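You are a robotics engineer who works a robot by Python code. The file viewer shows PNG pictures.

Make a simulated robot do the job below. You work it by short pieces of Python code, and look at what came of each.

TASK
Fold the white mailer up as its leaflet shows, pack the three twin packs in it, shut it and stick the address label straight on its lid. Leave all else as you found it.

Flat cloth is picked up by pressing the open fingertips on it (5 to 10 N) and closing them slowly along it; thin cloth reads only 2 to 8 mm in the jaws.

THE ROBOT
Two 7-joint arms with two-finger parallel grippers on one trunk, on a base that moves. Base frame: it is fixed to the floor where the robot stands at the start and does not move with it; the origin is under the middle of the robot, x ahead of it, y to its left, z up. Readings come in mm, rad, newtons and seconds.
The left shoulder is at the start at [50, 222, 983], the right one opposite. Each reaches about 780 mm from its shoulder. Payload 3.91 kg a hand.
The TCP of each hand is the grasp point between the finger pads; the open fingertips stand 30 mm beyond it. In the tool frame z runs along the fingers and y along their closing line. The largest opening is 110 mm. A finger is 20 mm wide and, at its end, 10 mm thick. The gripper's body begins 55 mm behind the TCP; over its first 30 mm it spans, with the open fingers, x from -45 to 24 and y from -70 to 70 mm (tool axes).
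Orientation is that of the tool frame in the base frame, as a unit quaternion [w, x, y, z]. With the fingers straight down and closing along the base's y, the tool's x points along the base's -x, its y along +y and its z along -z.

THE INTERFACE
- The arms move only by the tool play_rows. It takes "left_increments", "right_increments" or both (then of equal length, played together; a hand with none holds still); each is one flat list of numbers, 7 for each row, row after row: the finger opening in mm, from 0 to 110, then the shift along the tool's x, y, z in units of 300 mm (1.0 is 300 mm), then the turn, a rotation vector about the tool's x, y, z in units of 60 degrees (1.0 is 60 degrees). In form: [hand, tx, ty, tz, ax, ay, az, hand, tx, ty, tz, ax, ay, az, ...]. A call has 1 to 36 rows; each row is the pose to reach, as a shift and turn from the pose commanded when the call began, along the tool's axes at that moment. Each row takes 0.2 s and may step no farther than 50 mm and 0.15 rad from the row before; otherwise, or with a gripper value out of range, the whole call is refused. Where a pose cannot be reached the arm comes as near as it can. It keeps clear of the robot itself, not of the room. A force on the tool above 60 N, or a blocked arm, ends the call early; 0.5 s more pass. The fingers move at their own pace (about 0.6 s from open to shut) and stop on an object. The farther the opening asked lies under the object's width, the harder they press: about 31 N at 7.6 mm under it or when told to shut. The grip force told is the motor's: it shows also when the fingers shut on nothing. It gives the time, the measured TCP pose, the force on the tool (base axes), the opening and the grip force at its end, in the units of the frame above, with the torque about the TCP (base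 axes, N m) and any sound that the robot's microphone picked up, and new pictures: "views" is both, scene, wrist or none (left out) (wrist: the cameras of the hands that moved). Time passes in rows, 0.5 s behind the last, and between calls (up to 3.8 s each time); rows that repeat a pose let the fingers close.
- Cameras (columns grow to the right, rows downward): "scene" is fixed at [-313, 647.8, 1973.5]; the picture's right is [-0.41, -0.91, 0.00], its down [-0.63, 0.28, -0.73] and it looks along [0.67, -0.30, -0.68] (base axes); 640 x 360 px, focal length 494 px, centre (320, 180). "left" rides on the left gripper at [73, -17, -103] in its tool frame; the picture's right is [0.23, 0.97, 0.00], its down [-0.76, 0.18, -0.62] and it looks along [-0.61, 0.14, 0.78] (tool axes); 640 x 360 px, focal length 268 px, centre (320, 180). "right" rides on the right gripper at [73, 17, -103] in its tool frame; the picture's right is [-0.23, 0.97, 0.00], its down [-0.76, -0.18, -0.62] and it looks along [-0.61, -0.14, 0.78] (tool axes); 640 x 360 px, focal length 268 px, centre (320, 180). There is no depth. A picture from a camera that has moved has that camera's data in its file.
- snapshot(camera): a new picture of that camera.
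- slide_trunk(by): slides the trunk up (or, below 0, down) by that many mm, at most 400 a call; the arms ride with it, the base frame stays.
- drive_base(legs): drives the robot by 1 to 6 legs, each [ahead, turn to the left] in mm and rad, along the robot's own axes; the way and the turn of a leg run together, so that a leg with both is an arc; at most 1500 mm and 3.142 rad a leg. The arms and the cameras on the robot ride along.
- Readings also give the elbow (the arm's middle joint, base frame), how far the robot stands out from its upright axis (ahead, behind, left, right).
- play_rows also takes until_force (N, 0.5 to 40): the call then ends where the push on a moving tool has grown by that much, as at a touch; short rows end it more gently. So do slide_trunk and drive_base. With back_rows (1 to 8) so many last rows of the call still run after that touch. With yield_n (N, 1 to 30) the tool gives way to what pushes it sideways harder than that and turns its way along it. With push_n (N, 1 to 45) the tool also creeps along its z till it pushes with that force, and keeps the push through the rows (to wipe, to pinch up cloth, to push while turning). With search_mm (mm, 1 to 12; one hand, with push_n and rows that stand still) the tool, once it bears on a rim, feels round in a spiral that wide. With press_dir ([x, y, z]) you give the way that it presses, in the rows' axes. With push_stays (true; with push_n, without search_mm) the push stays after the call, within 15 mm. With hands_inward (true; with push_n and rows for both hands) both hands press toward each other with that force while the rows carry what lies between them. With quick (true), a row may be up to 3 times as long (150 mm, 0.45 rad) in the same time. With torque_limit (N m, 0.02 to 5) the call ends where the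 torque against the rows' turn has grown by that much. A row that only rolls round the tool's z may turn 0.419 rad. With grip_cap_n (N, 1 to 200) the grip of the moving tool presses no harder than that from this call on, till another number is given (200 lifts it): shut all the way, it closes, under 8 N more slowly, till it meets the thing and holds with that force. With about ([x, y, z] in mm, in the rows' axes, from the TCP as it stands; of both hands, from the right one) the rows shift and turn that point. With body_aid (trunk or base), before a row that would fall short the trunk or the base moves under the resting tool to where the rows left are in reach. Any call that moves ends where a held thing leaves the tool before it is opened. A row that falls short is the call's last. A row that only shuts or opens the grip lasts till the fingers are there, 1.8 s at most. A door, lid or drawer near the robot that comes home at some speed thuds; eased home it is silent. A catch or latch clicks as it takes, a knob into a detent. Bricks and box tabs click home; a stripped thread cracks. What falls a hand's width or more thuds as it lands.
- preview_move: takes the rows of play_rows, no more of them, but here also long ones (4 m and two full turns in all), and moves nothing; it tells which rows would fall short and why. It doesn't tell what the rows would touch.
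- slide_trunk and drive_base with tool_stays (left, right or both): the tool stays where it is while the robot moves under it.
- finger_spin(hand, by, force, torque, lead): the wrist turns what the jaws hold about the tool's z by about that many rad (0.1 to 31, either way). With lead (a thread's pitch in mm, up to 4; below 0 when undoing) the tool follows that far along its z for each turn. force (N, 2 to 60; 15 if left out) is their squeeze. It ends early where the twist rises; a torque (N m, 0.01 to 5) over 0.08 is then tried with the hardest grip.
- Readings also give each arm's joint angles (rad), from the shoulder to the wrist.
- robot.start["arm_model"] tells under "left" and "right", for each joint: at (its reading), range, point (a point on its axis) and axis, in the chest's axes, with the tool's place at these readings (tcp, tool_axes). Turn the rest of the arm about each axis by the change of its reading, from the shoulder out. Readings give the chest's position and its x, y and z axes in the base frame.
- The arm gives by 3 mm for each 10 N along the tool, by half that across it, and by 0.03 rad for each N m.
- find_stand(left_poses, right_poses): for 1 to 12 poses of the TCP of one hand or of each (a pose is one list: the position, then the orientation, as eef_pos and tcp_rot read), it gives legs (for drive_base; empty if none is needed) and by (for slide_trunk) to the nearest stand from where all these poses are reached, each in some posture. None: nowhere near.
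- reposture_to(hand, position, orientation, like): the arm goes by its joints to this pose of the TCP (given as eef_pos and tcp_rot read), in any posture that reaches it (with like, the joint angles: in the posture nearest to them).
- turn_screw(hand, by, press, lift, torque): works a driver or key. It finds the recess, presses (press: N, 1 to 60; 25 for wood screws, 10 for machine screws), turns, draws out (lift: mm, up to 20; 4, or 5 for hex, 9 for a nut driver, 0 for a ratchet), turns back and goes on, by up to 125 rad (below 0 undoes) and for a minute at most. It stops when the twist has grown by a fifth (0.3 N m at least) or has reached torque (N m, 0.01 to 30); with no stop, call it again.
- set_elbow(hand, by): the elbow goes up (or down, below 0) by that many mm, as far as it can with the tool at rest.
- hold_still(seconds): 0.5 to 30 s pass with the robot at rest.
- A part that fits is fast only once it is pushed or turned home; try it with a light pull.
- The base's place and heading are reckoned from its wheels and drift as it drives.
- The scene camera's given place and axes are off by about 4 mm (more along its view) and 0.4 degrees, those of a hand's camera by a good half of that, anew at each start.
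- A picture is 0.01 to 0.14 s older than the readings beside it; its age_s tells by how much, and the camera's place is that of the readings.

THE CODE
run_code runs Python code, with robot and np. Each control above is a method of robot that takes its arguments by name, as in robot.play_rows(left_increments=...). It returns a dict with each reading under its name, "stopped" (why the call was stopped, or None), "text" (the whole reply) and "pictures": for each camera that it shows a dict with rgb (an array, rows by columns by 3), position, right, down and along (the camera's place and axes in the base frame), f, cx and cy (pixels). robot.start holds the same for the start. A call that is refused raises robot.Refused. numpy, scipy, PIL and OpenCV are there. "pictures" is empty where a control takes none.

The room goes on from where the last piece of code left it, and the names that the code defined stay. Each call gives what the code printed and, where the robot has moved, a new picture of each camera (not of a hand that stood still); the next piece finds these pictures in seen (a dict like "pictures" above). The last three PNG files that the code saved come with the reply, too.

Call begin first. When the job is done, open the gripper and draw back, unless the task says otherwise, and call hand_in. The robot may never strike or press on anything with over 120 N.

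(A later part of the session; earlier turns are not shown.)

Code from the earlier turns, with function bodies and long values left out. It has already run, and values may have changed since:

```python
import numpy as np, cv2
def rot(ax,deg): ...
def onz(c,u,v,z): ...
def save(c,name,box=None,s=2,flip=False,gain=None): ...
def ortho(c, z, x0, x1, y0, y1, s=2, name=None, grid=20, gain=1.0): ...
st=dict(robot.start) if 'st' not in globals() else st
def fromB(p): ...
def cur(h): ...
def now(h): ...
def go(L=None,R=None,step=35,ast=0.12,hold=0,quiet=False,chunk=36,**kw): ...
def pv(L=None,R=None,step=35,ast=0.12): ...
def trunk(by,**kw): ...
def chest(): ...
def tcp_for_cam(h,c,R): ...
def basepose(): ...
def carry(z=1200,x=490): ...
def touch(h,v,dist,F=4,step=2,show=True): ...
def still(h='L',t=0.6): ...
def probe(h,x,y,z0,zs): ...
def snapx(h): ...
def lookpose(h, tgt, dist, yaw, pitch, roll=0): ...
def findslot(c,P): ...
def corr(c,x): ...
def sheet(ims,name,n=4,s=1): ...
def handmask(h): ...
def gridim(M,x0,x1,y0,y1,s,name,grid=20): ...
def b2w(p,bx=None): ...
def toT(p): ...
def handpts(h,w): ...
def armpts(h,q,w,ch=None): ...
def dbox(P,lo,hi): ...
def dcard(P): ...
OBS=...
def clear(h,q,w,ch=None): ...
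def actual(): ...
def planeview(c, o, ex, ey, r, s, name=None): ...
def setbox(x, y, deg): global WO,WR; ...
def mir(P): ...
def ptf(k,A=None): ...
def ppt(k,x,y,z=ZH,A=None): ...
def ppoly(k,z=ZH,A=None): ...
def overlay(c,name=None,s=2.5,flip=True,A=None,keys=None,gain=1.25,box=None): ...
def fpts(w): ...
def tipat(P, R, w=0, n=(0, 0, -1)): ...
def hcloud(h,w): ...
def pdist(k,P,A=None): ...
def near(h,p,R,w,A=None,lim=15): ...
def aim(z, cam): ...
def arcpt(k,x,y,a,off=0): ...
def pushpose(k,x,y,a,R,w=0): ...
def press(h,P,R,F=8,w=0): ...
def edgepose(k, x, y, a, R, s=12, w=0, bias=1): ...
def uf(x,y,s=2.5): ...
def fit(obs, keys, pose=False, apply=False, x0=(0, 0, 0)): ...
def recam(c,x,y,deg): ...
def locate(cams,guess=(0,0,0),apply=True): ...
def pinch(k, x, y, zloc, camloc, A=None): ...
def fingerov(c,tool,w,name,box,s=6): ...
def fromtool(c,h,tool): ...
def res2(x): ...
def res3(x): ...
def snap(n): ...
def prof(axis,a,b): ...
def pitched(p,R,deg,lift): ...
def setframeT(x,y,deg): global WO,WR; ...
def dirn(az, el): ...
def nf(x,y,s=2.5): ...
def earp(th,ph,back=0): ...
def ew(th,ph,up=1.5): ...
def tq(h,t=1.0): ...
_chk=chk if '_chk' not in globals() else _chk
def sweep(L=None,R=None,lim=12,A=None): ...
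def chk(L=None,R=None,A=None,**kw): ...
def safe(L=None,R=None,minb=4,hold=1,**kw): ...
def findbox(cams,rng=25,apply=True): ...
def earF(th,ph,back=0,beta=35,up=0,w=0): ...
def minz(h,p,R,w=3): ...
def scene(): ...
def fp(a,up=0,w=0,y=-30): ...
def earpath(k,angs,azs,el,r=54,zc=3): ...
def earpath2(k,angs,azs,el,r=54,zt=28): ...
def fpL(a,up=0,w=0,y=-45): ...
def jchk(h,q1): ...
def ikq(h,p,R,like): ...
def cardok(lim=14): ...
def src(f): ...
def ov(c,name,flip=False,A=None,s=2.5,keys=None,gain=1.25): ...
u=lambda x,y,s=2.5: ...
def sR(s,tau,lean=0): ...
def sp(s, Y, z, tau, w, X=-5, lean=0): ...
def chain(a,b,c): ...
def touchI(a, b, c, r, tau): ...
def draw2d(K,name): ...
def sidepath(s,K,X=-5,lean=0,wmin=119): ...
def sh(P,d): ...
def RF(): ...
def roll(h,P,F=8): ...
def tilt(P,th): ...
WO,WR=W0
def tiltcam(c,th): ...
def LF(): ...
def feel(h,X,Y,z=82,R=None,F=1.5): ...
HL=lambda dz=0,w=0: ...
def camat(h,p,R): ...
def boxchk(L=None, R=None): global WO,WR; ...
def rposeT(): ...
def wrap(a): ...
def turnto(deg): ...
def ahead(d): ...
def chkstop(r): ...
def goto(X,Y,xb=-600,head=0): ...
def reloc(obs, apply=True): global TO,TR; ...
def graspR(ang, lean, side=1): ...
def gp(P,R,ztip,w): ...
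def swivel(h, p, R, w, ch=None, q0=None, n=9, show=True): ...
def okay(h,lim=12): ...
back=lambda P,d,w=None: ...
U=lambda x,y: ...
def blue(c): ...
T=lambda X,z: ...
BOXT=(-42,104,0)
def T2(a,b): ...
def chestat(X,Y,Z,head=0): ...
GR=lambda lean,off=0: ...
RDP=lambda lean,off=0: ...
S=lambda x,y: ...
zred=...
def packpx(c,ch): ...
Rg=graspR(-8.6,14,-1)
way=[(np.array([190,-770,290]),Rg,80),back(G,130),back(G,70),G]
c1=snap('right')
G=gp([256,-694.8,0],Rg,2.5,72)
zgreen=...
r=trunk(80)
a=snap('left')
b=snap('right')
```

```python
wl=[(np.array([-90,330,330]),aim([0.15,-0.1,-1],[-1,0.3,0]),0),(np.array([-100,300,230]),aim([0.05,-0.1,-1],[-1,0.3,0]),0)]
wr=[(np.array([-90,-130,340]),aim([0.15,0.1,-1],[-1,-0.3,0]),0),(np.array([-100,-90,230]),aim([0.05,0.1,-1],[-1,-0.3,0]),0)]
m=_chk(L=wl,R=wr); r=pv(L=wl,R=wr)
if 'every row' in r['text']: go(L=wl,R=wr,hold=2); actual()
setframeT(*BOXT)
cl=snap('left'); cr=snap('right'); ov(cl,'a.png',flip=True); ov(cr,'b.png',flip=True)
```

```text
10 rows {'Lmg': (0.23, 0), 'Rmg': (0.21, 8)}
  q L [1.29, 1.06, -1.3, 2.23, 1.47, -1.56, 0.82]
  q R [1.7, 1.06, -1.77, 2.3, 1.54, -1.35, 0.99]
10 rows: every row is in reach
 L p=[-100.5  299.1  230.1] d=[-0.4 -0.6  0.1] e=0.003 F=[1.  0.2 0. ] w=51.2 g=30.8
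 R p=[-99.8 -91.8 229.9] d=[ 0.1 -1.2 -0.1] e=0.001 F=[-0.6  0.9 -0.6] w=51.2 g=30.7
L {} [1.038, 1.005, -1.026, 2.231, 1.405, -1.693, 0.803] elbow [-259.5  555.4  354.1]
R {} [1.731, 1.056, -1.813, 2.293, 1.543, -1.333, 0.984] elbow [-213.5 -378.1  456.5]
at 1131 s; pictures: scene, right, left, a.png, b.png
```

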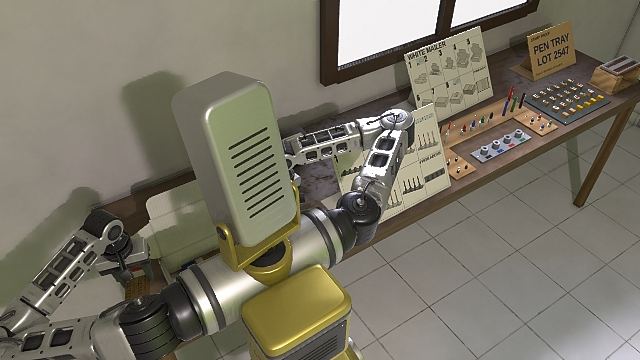

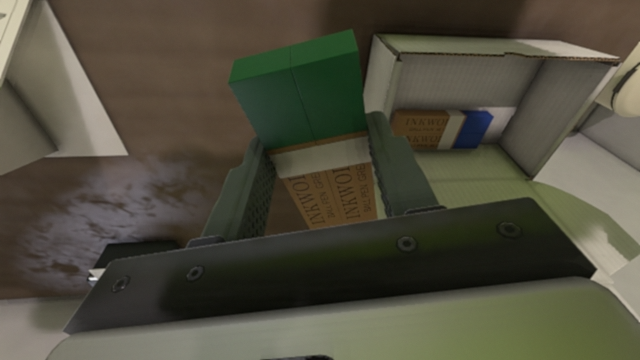

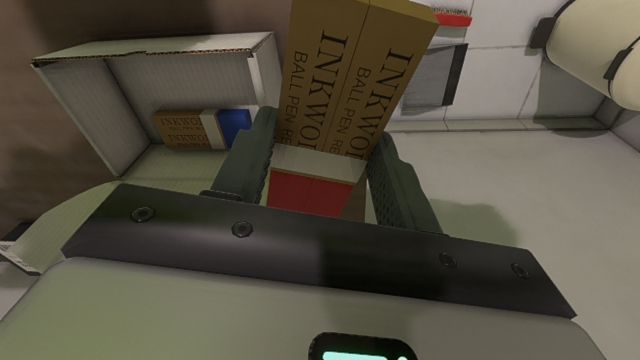

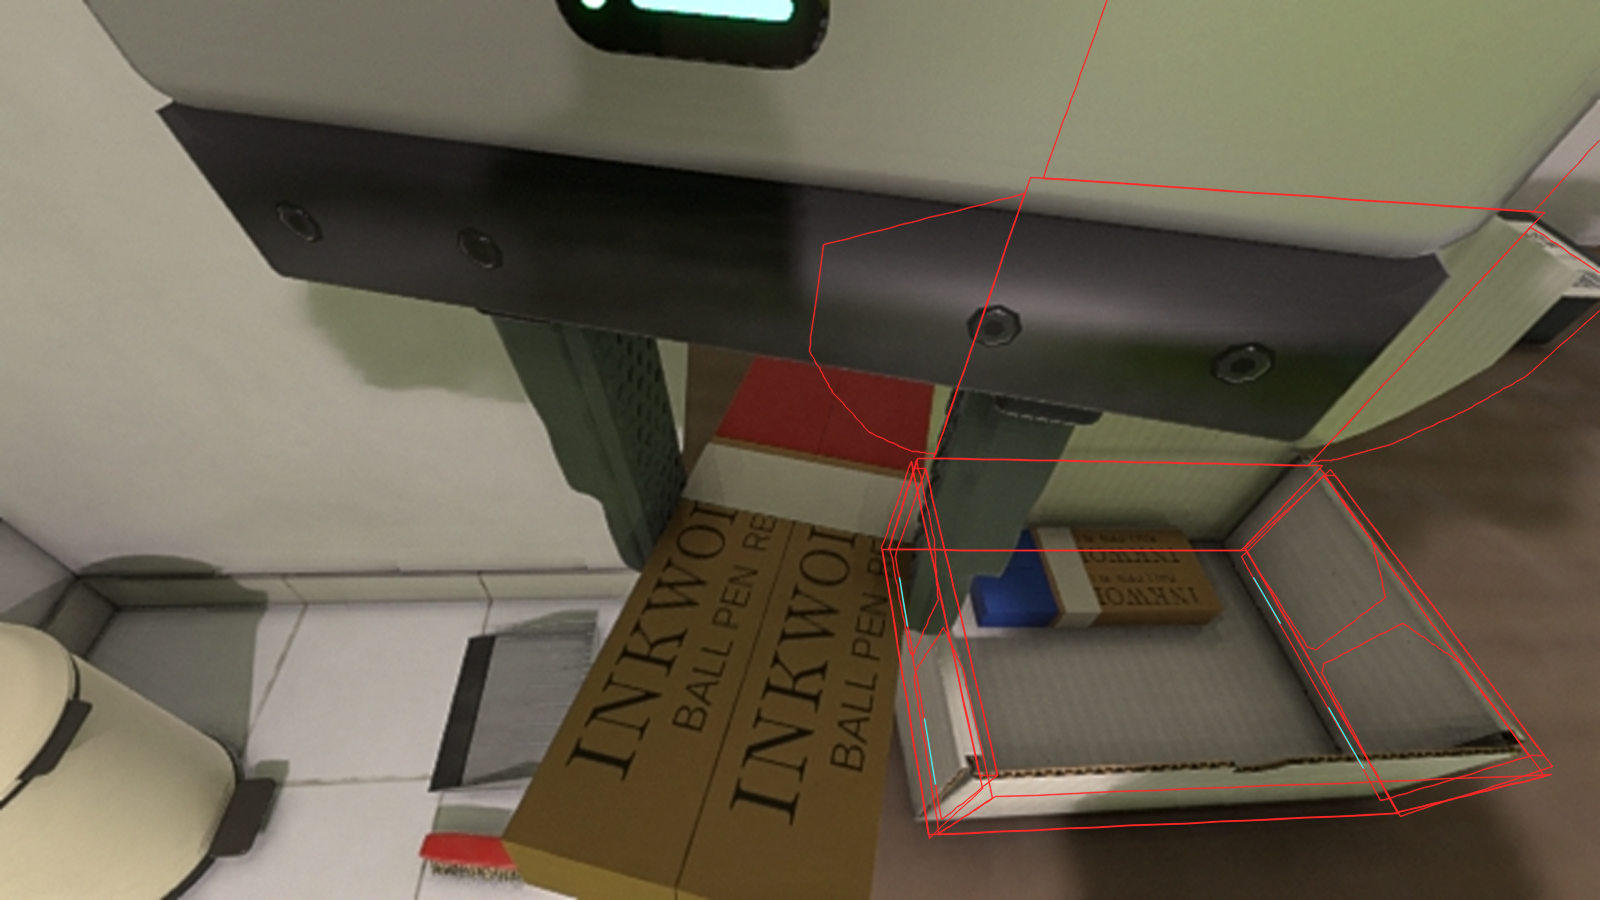

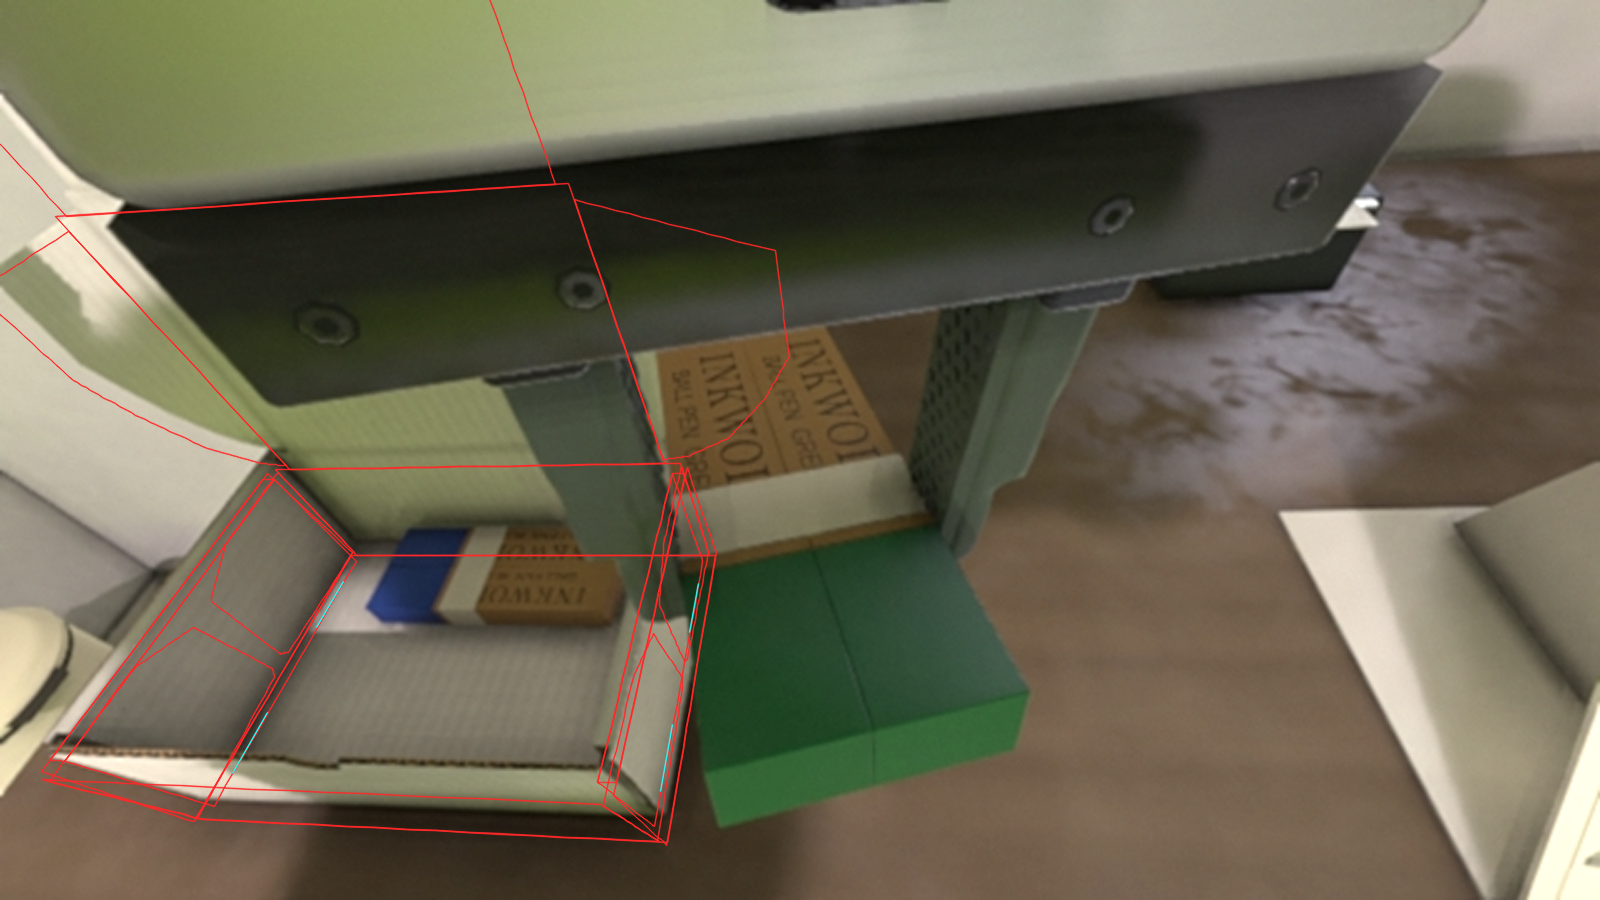

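```python
obs=[(cl,'F',-152,112,1.5,uf(972,775)),(cl,'F',-152,-112,1.5,uf(1523,747)),(cl,'base',-75.2,117,0,uf(916,820)),(cl,'base',72,-107.5,3,uf(1226,542)),
     (cr,'F',-152,112,1.5,uf(52,748)),(cr,'F',-152,-112,1.5,uf(606,769)),(cr,'base',-75.2,-117,0,uf(660,815)),(cr,'base',72,107.5,3,uf(358,539))]
x=fit(obs,['F'],pose=True,apply=True)
# the box has not moved: move the table frame with it
TR=WR@rot('z',-BOXT[2]); TO=WO-TR@np.array([BOXT[0],BOXT[1],0.]); print(rposeT(),toT(WO))
cl=snap('left'); cr=snap('right'); ov(cl,'a.png',flip=True); 
print('card foot corner',toT(fromB(onz(cr,*uf(1281,513),2))))
ortho(cl,20,-90,90,-110,110,s=4,name='b.png',gain=1.3,grid=10)
```

```text
{'F': 87.6} [9.35, 4.5, 0.42] res px [-2.4, 2.5, 0.9, 0.6, 0.9, 0.9, 1.7, 1.6, -0.5, -2.5, 3.2, -0.4, -2.5, -2.0, -0.9, -2.1]
box in table frame [-32.6 108.5   0. ] 0.42
[-454.3   83.6    2. ] [-42. 104.   0.]
card foot corner [  46.1 -333.9    2. ]
at 1131 s; pictures: a.png, b.png
```

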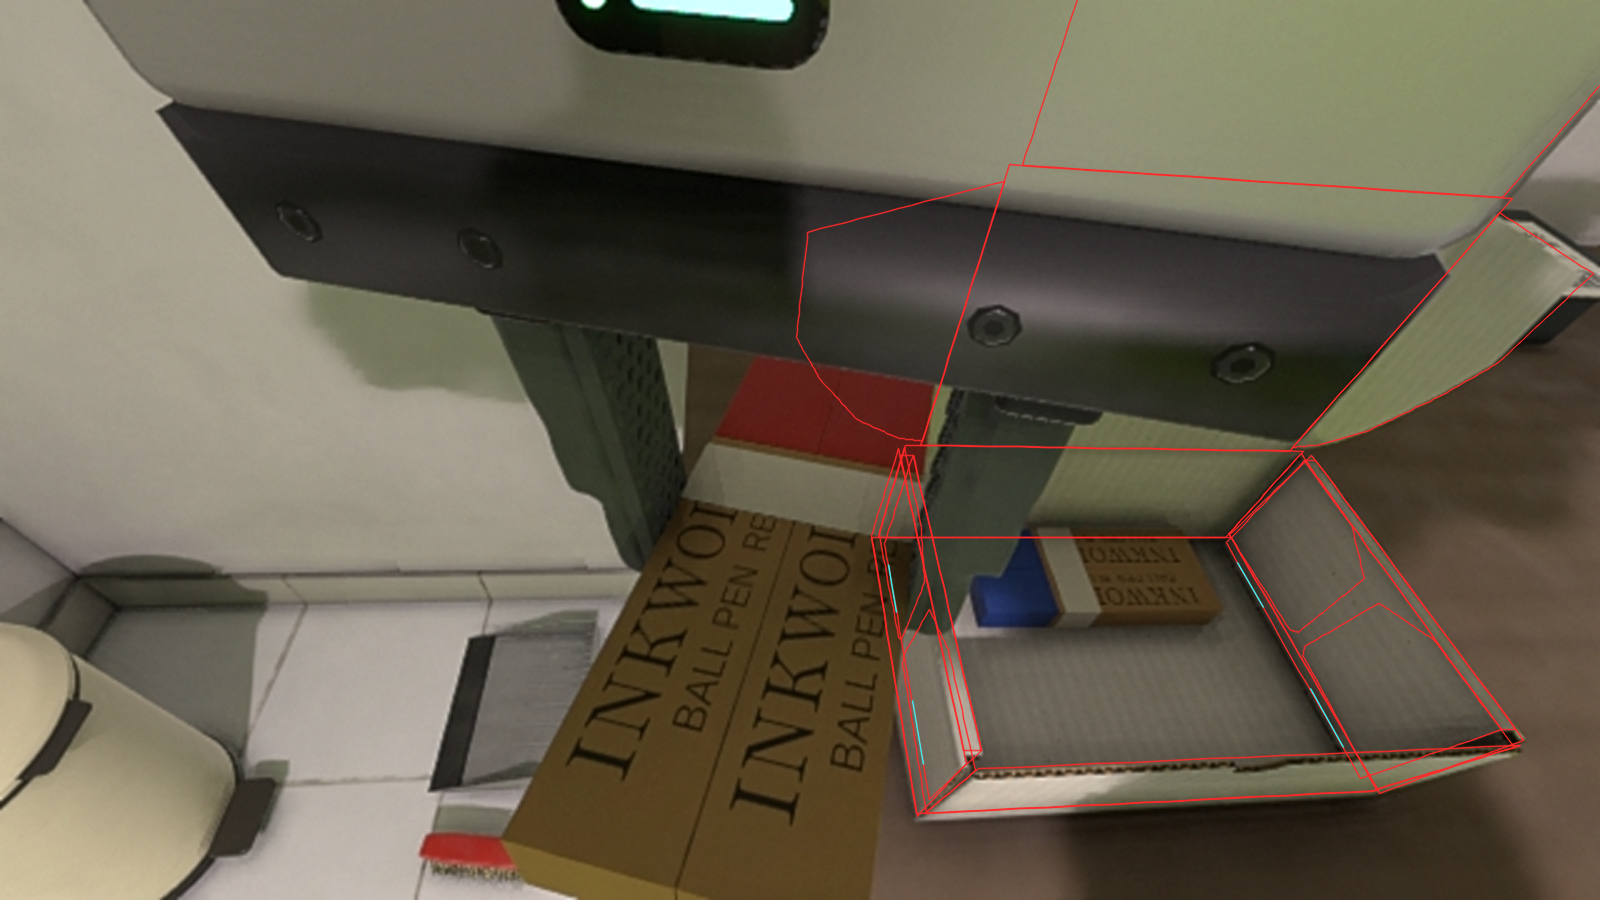

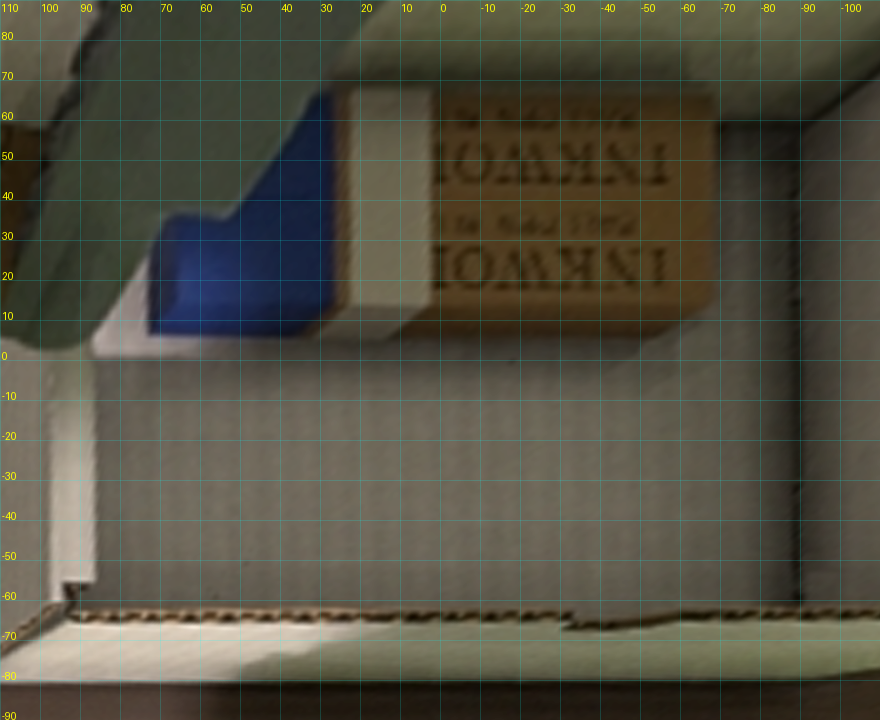

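```python
for k in ('lid','wings','boxb'): OBS0=globals().get('OBS0',{}); OBS0[k]=OBS.pop(k)
Rp=graspR(90,12); G=gp([-26,0,0],Rp,5.5,0); print(G[0],zred)
way=[(np.array([-60,140,190]),aim([0,-0.15,-1],[-1,1,0]),0),(G[0]+[-5,15,105],Rp,0)]
r=safe(L=way)
go(L=(G[0]+[0,5,62],Rp,0),step=12,hold=2)
cl=snap('left'); ov(cl,'a.png',flip=True,s=2)
print(near('L',G[0],Rp,57))
```

```text
[-26.    5.1  36.9] 34.89999999999998
12 rows {'Lmg': (0.29, 0)}
  q L [1.18, 0.49, -1.47, 1.86, 1.26, -1.38, -0.25]
  box: {}
 L p=[-30.1  19.5 141.6] d=[ 0.6 -0.4 -0.2] e=0.003 F=[-0.3  0.7 -0.2] w=51.2 g=31.3
 L p=[-26.3   9.6  99.1] d=[-0.2 -0.4  0.1] e=0.002 F=[-0.1  0.8 -0.1] w=51.2 g=30.8
{'base:f': 3, 'F:f': 5, 'F:BODY': 5}
at 1135 s; pictures: scene, left, a.png
```

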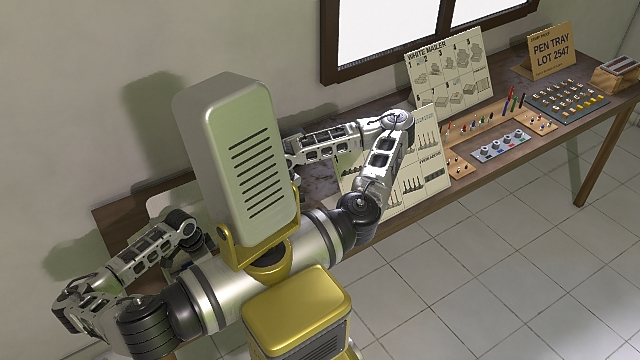

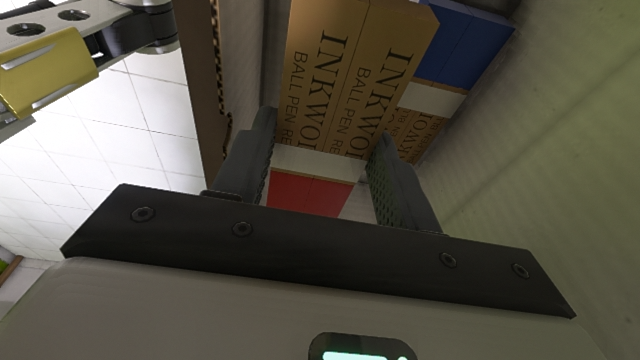

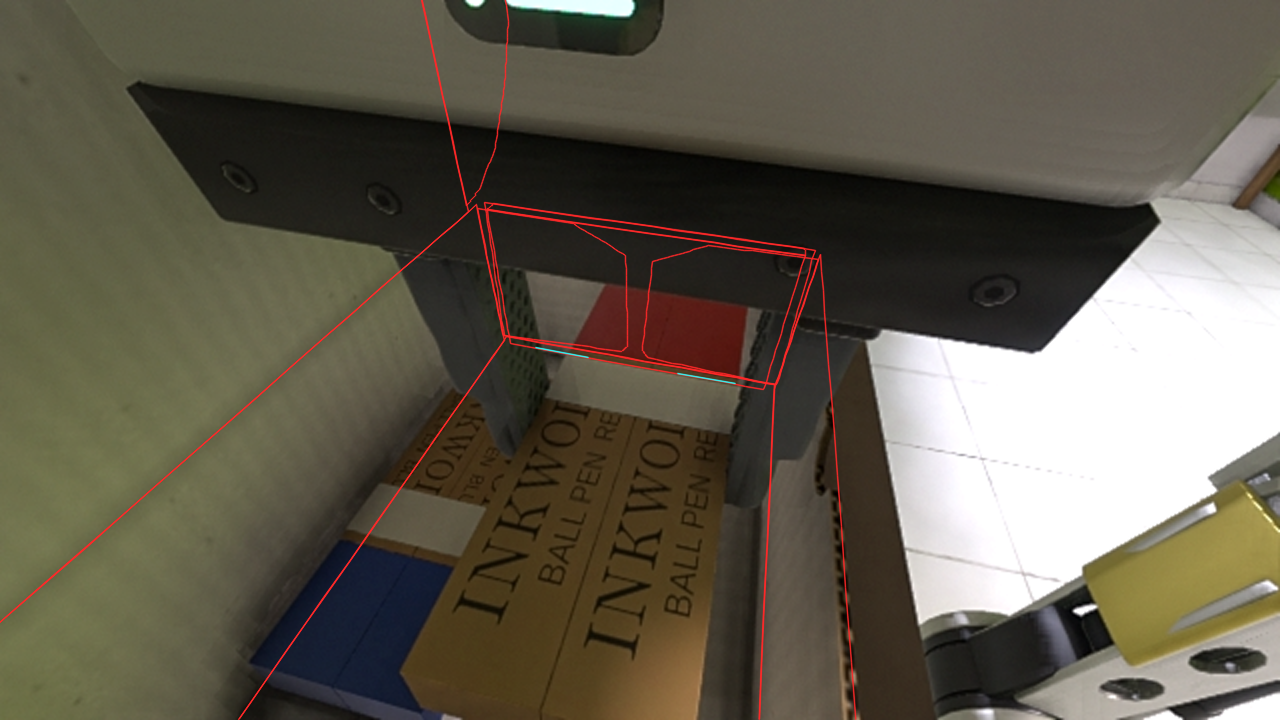

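```python
r=go(L=(G[0]+[-1,0,25],Rp,0),step=8,hold=1,until_force=3)
if not r['stopped']:
    r=go(L=(G[0]+[-1,0,-1],Rp,0),step=2,until_force=2.5)
p=now('L')[0]; print(p)
if p[2]<40:
    p,R=cur('L'); go(L=(p,R,57),hold=3)
    go(L=(p+[0,4,25],R,57),step=6,hold=1); go(L=(p+[0,15,100],R,57),step=15,hold=1)
    go(L=(p+[-10,30,120],R,100),step=15,hold=1)
cl=snap('left'); ov(cl,'a.png',flip=True,s=2); ortho(cl,20,-90,90,-110,110,s=4,name='b.png',gain=1.3,grid=10)
```

```text
L p=[-26.5   3.9  62. ] d=[ 0.4 -0.8  0.1] e=0.003 F=[-0.2 -0.5 -1.1] w=51.2 g=31.4
STOP stopped in row 14 (left hand): the force on the tool changed by as much as was asked; the commanded pose now l
 L p=[-28.   6.  38.] d=[0. 0. 0.] e=0.000 F=[0.6 0.2 0.5] w=51.2 g=31.0
[-28.   6.  38.]
 L p=[-27.8   6.1  38. ] d=[0.2 0.1 0. ] e=0.005 F=[-0.4  0.2 -0.4] w=57.1 g=0.0
 L p=[-28.1   8.4  62.9] d=[-0.  -1.1 -0.1] e=0.005 F=[0.4 0.1 1.6] w=57.1 g=0.1
 L p=[-30.4  19.2 138.9] d=[-1.6 -1.2  0.6] e=0.004 F=[ 0.7  0.3 -0.5] w=57.1 g=0.1
 L p=[-39.2  35.1 158.4] d=[-0.8 -0.6  0.3] e=0.004 F=[-0.9  0.  -0.6] w=100.0 g=0.0
at 1145 s; pictures: scene, left, a.png, b.png
```

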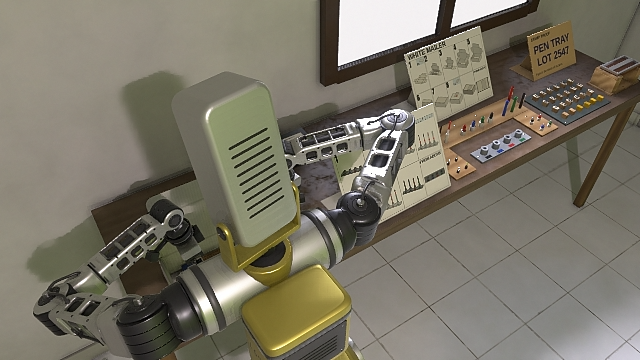

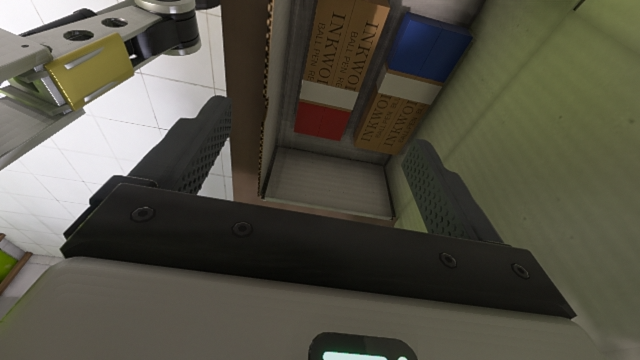

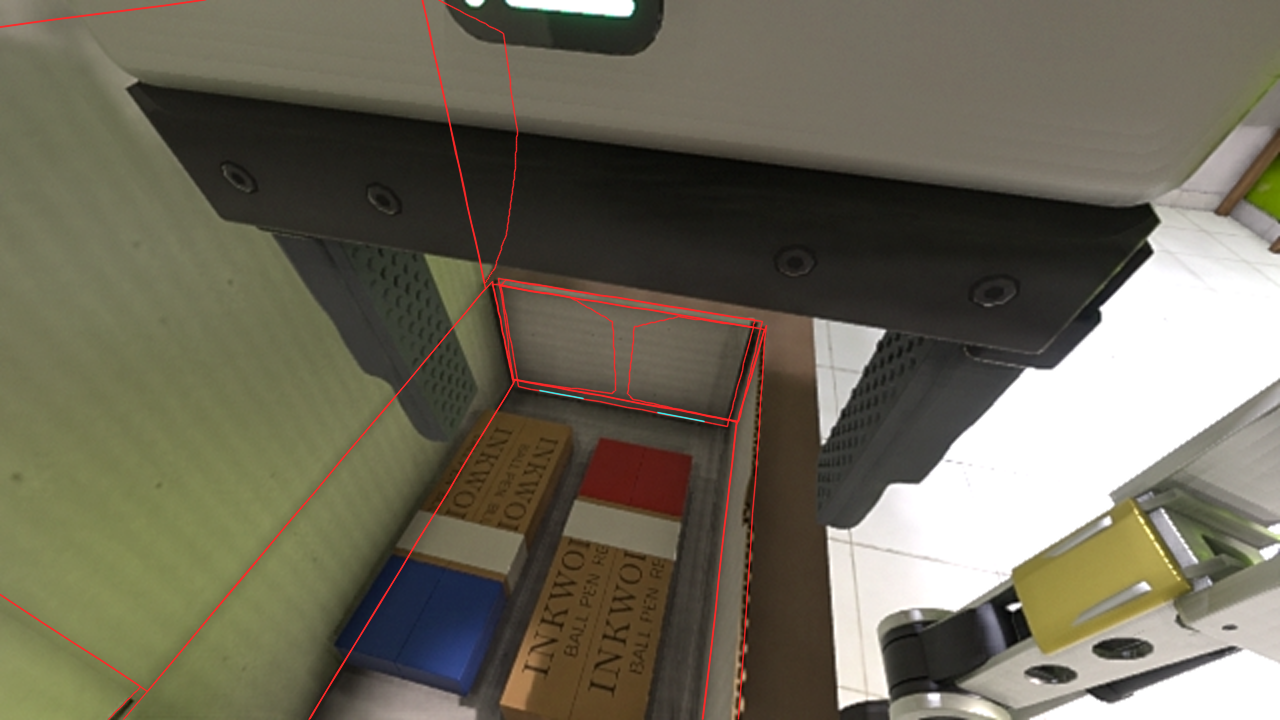

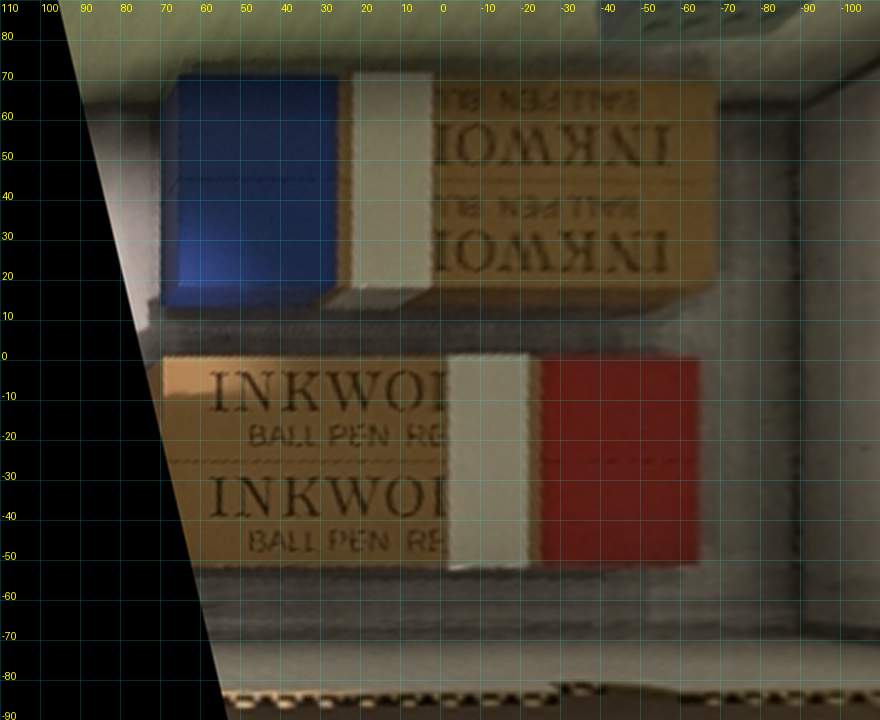

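```python
r=safe(L=[(np.array([-70,150,190]),aim([0,-0.15,-1],[-1,1,0]),80),(np.array([-70,260,210]),sR(1,10),60)])
Rp=graspR(90,14,-1); G=gp([1,-22,0],Rp,22.5,0); print(G[0],zgreen)
way=[(np.array([-70,-150,200]),aim([0,0.15,-1],[-1,-1,0]),0),(G[0]+[-25,-12,100],Rp,0),(G[0]+[-3,-5,45],Rp,0)]
r=safe(R=way,step=25); cardok()
cr=snap('right'); ov(cr,'a.png',flip=True,s=2)
print(near('R',G[0],Rp,66))
```

```text
14 rows {'Lmg': (0.32, 9)}
  q L [1.12, 1.29, -1.2, 2.15, 1.55, -1.46, 0.8]
  box: {}
 L p=[-70.9 261.4 210.2] d=[-0.7  1.   0.1] e=0.005 F=[-0.4 -0.5  0.3] w=59.8 g=0.0
[  1.  -32.1  54. ] 33.89999999999997
14 rows {'Rmg': (0.22, 0)}
  q R [1.33, 0.47, -1.77, 1.72, 1.37, -1.07, -0.25]
  box: {}
 R p=[ -1.4 -37.4  98.2] d=[ 0.4 -0.2 -0.6] e=0.002 F=[ 0.5 -1.1 -0.1] w=51.2 g=31.0
card 114
{'lid:BODY': 12}
at 1152 s; pictures: scene, right, left, a.png
```

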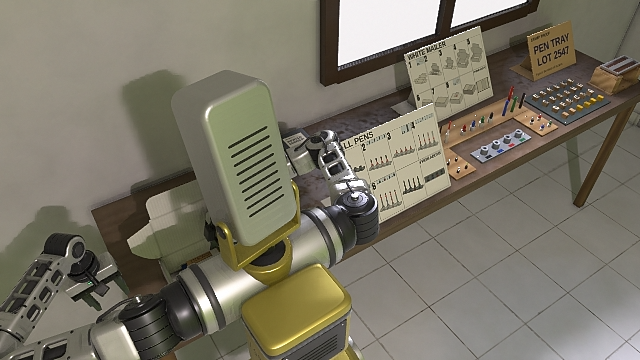

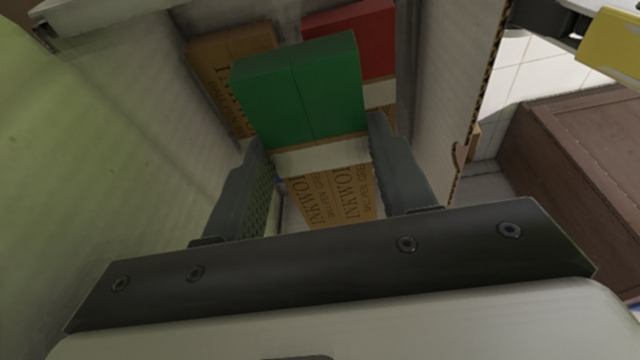

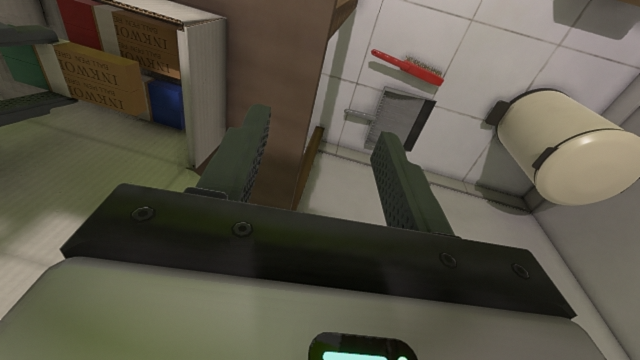

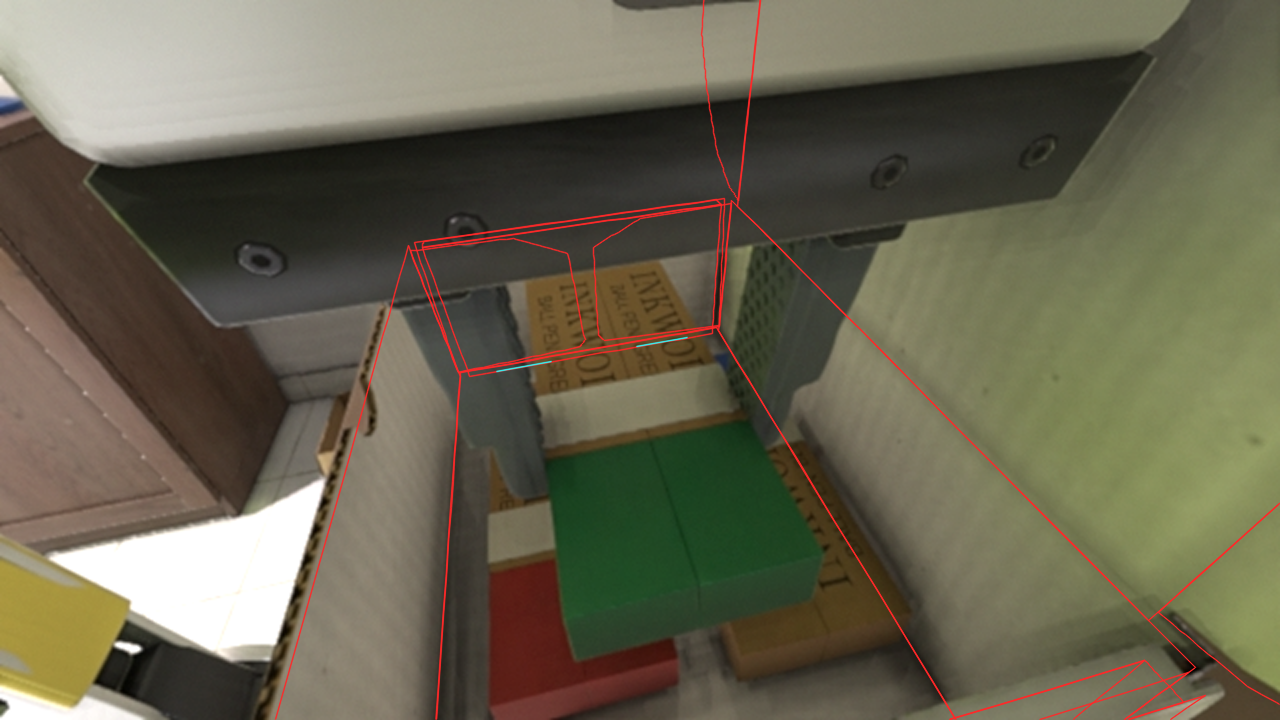

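```python
r=go(R=(G[0]+[0,0,10],Rp,0),step=8,hold=1,until_force=3)
if not r['stopped']:
    r=go(R=(G[0]+[0,0,-4],Rp,0),step=2,until_force=2.5)
p=now('R')[0]; print(p)
if p[2]<57:
    p,R=cur('R'); go(R=(p,R,64),hold=3)
    go(R=(p+[-1,-4,25],R,64),step=8,hold=1); go(R=(p+[-25,-10,100],R,64),step=15,hold=1)
    go(R=(np.array([-35,-30,170]),R,100),step=15,hold=1)
cr=snap('right'); ov(cr,'a.png',flip=True,s=2)
```

```text
R p=[  1.7 -31.8  63.5] d=[ 0.5  0.2 -0.4] e=0.002 F=[-0.2  0.1 -0.9] w=51.2 g=30.9
STOP stopped in row 7 (right hand): the force on the tool changed by as much as was asked; the commanded pose now l
 R p=[  1.4 -31.8  55.8] d=[0. 0. 0.] e=0.000 F=[-0.4 -0.7  0.2] w=51.2 g=31.4
[  1.4 -31.8  55.8]
 R p=[  1.4 -31.7  55.8] d=[0.  0.1 0. ] e=0.000 F=[-0.  -0.3 -0.3] w=63.7 g=0.2
 R p=[  0.1 -35.9  79.1] d=[-0.2 -0.1 -1.2] e=0.000 F=[-0.2 -0.7  0.2] w=63.7 g=0.0
 R p=[-24.8 -43.5 155.6] d=[-0.8 -1.2 -0.1] e=0.000 F=[-0.2  0.9 -0.2] w=63.7 g=0.1
 R p=[-36.2 -29.6 170.4] d=[-0.9  0.3  0.3] e=0.008 F=[-0.6  0.5  0.4] w=100.0 g=0.1
at 1160 s; pictures: scene, right, a.png
```

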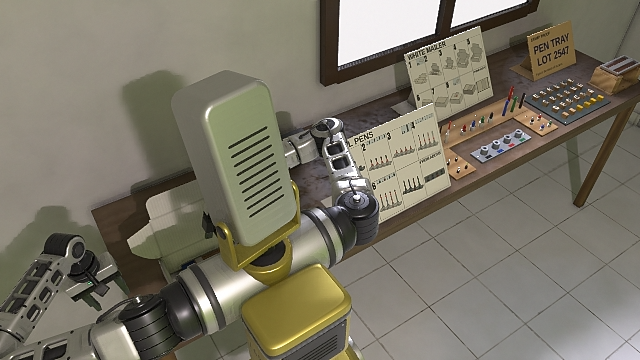

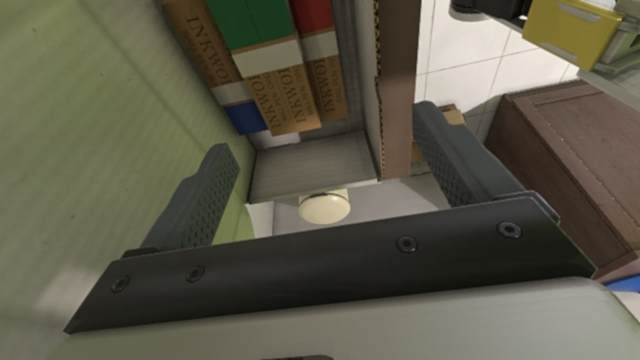

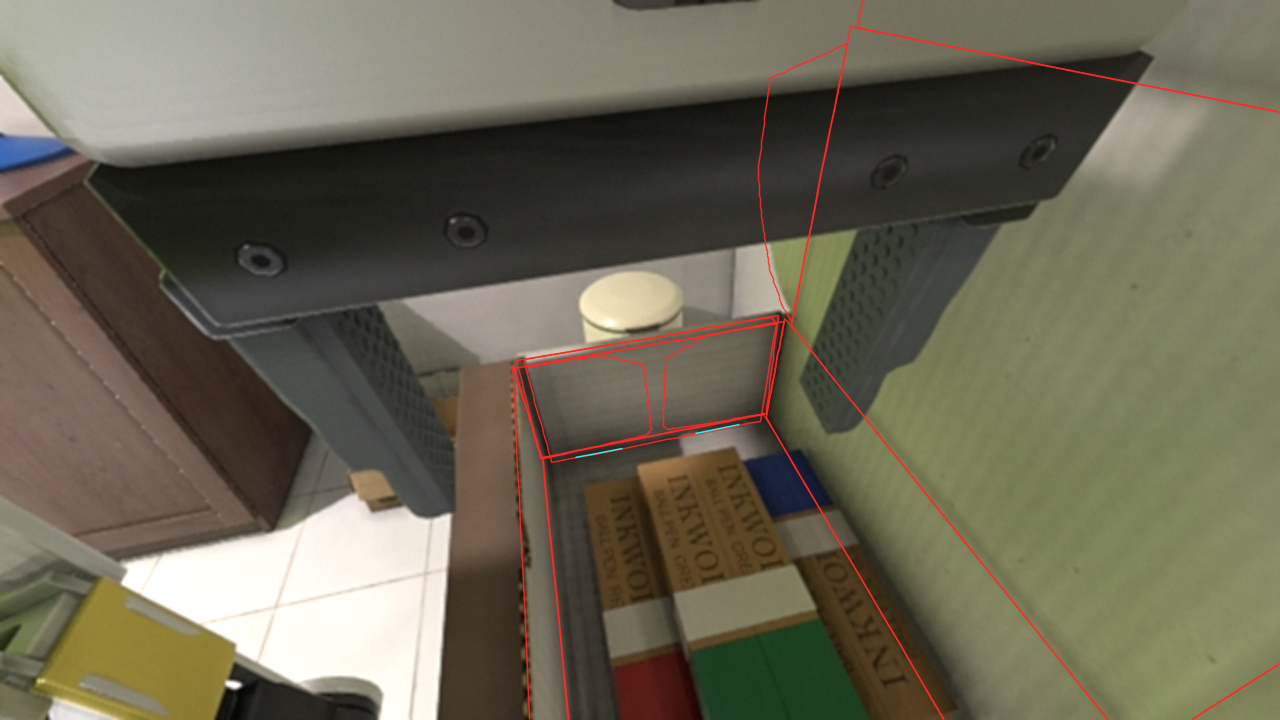

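```python
r=safe(R=[(np.array([-70,-120,190]),aim([0,0.15,-1],[-1,-1,0]),100),(np.array([-70,-230,200]),aim([0.45,0.25,-1],[-1,-0.5,0]),110)],
       L=[(np.array([-70,250,200]),aim([0.2,-0.2,-1],[-1,0.2,0]),100),(np.array([-70,230,200]),aim([0.45,-0.25,-1],[-1,0.5,0]),110)],hold=2)
cl=snap('left'); cr=snap('right'); ov(cl,'a.png',flip=True); ov(cr,'b.png',flip=True)
```

```text
12 rows {'Lmg': (0.09, 11), 'Rik': (-7.0, 11), 'Rmg': (0.03, 11)}
  q L [0.79, 1.42, -1.05, 2.43, 1.08, -1.07, 0.57]
  q R [0.65, 1.33, -0.91, 2.48, 0.99, -1.19, 0.71]
  box: {}
 L p=[-71.1 229.2 201. ] d=[-0.8 -0.6  0.7] e=0.003 F=[-0.1  0.  -0.6] w=108.0 g=0.0
 R p=[ -68.8 -229.8  200.8] d=[0.9 0.1 0.6] e=0.005 F=[ 0.6  0.4 -0.2] w=108.2 g=0.0
at 1163 s; pictures: scene, right, left, a.png, b.png
```

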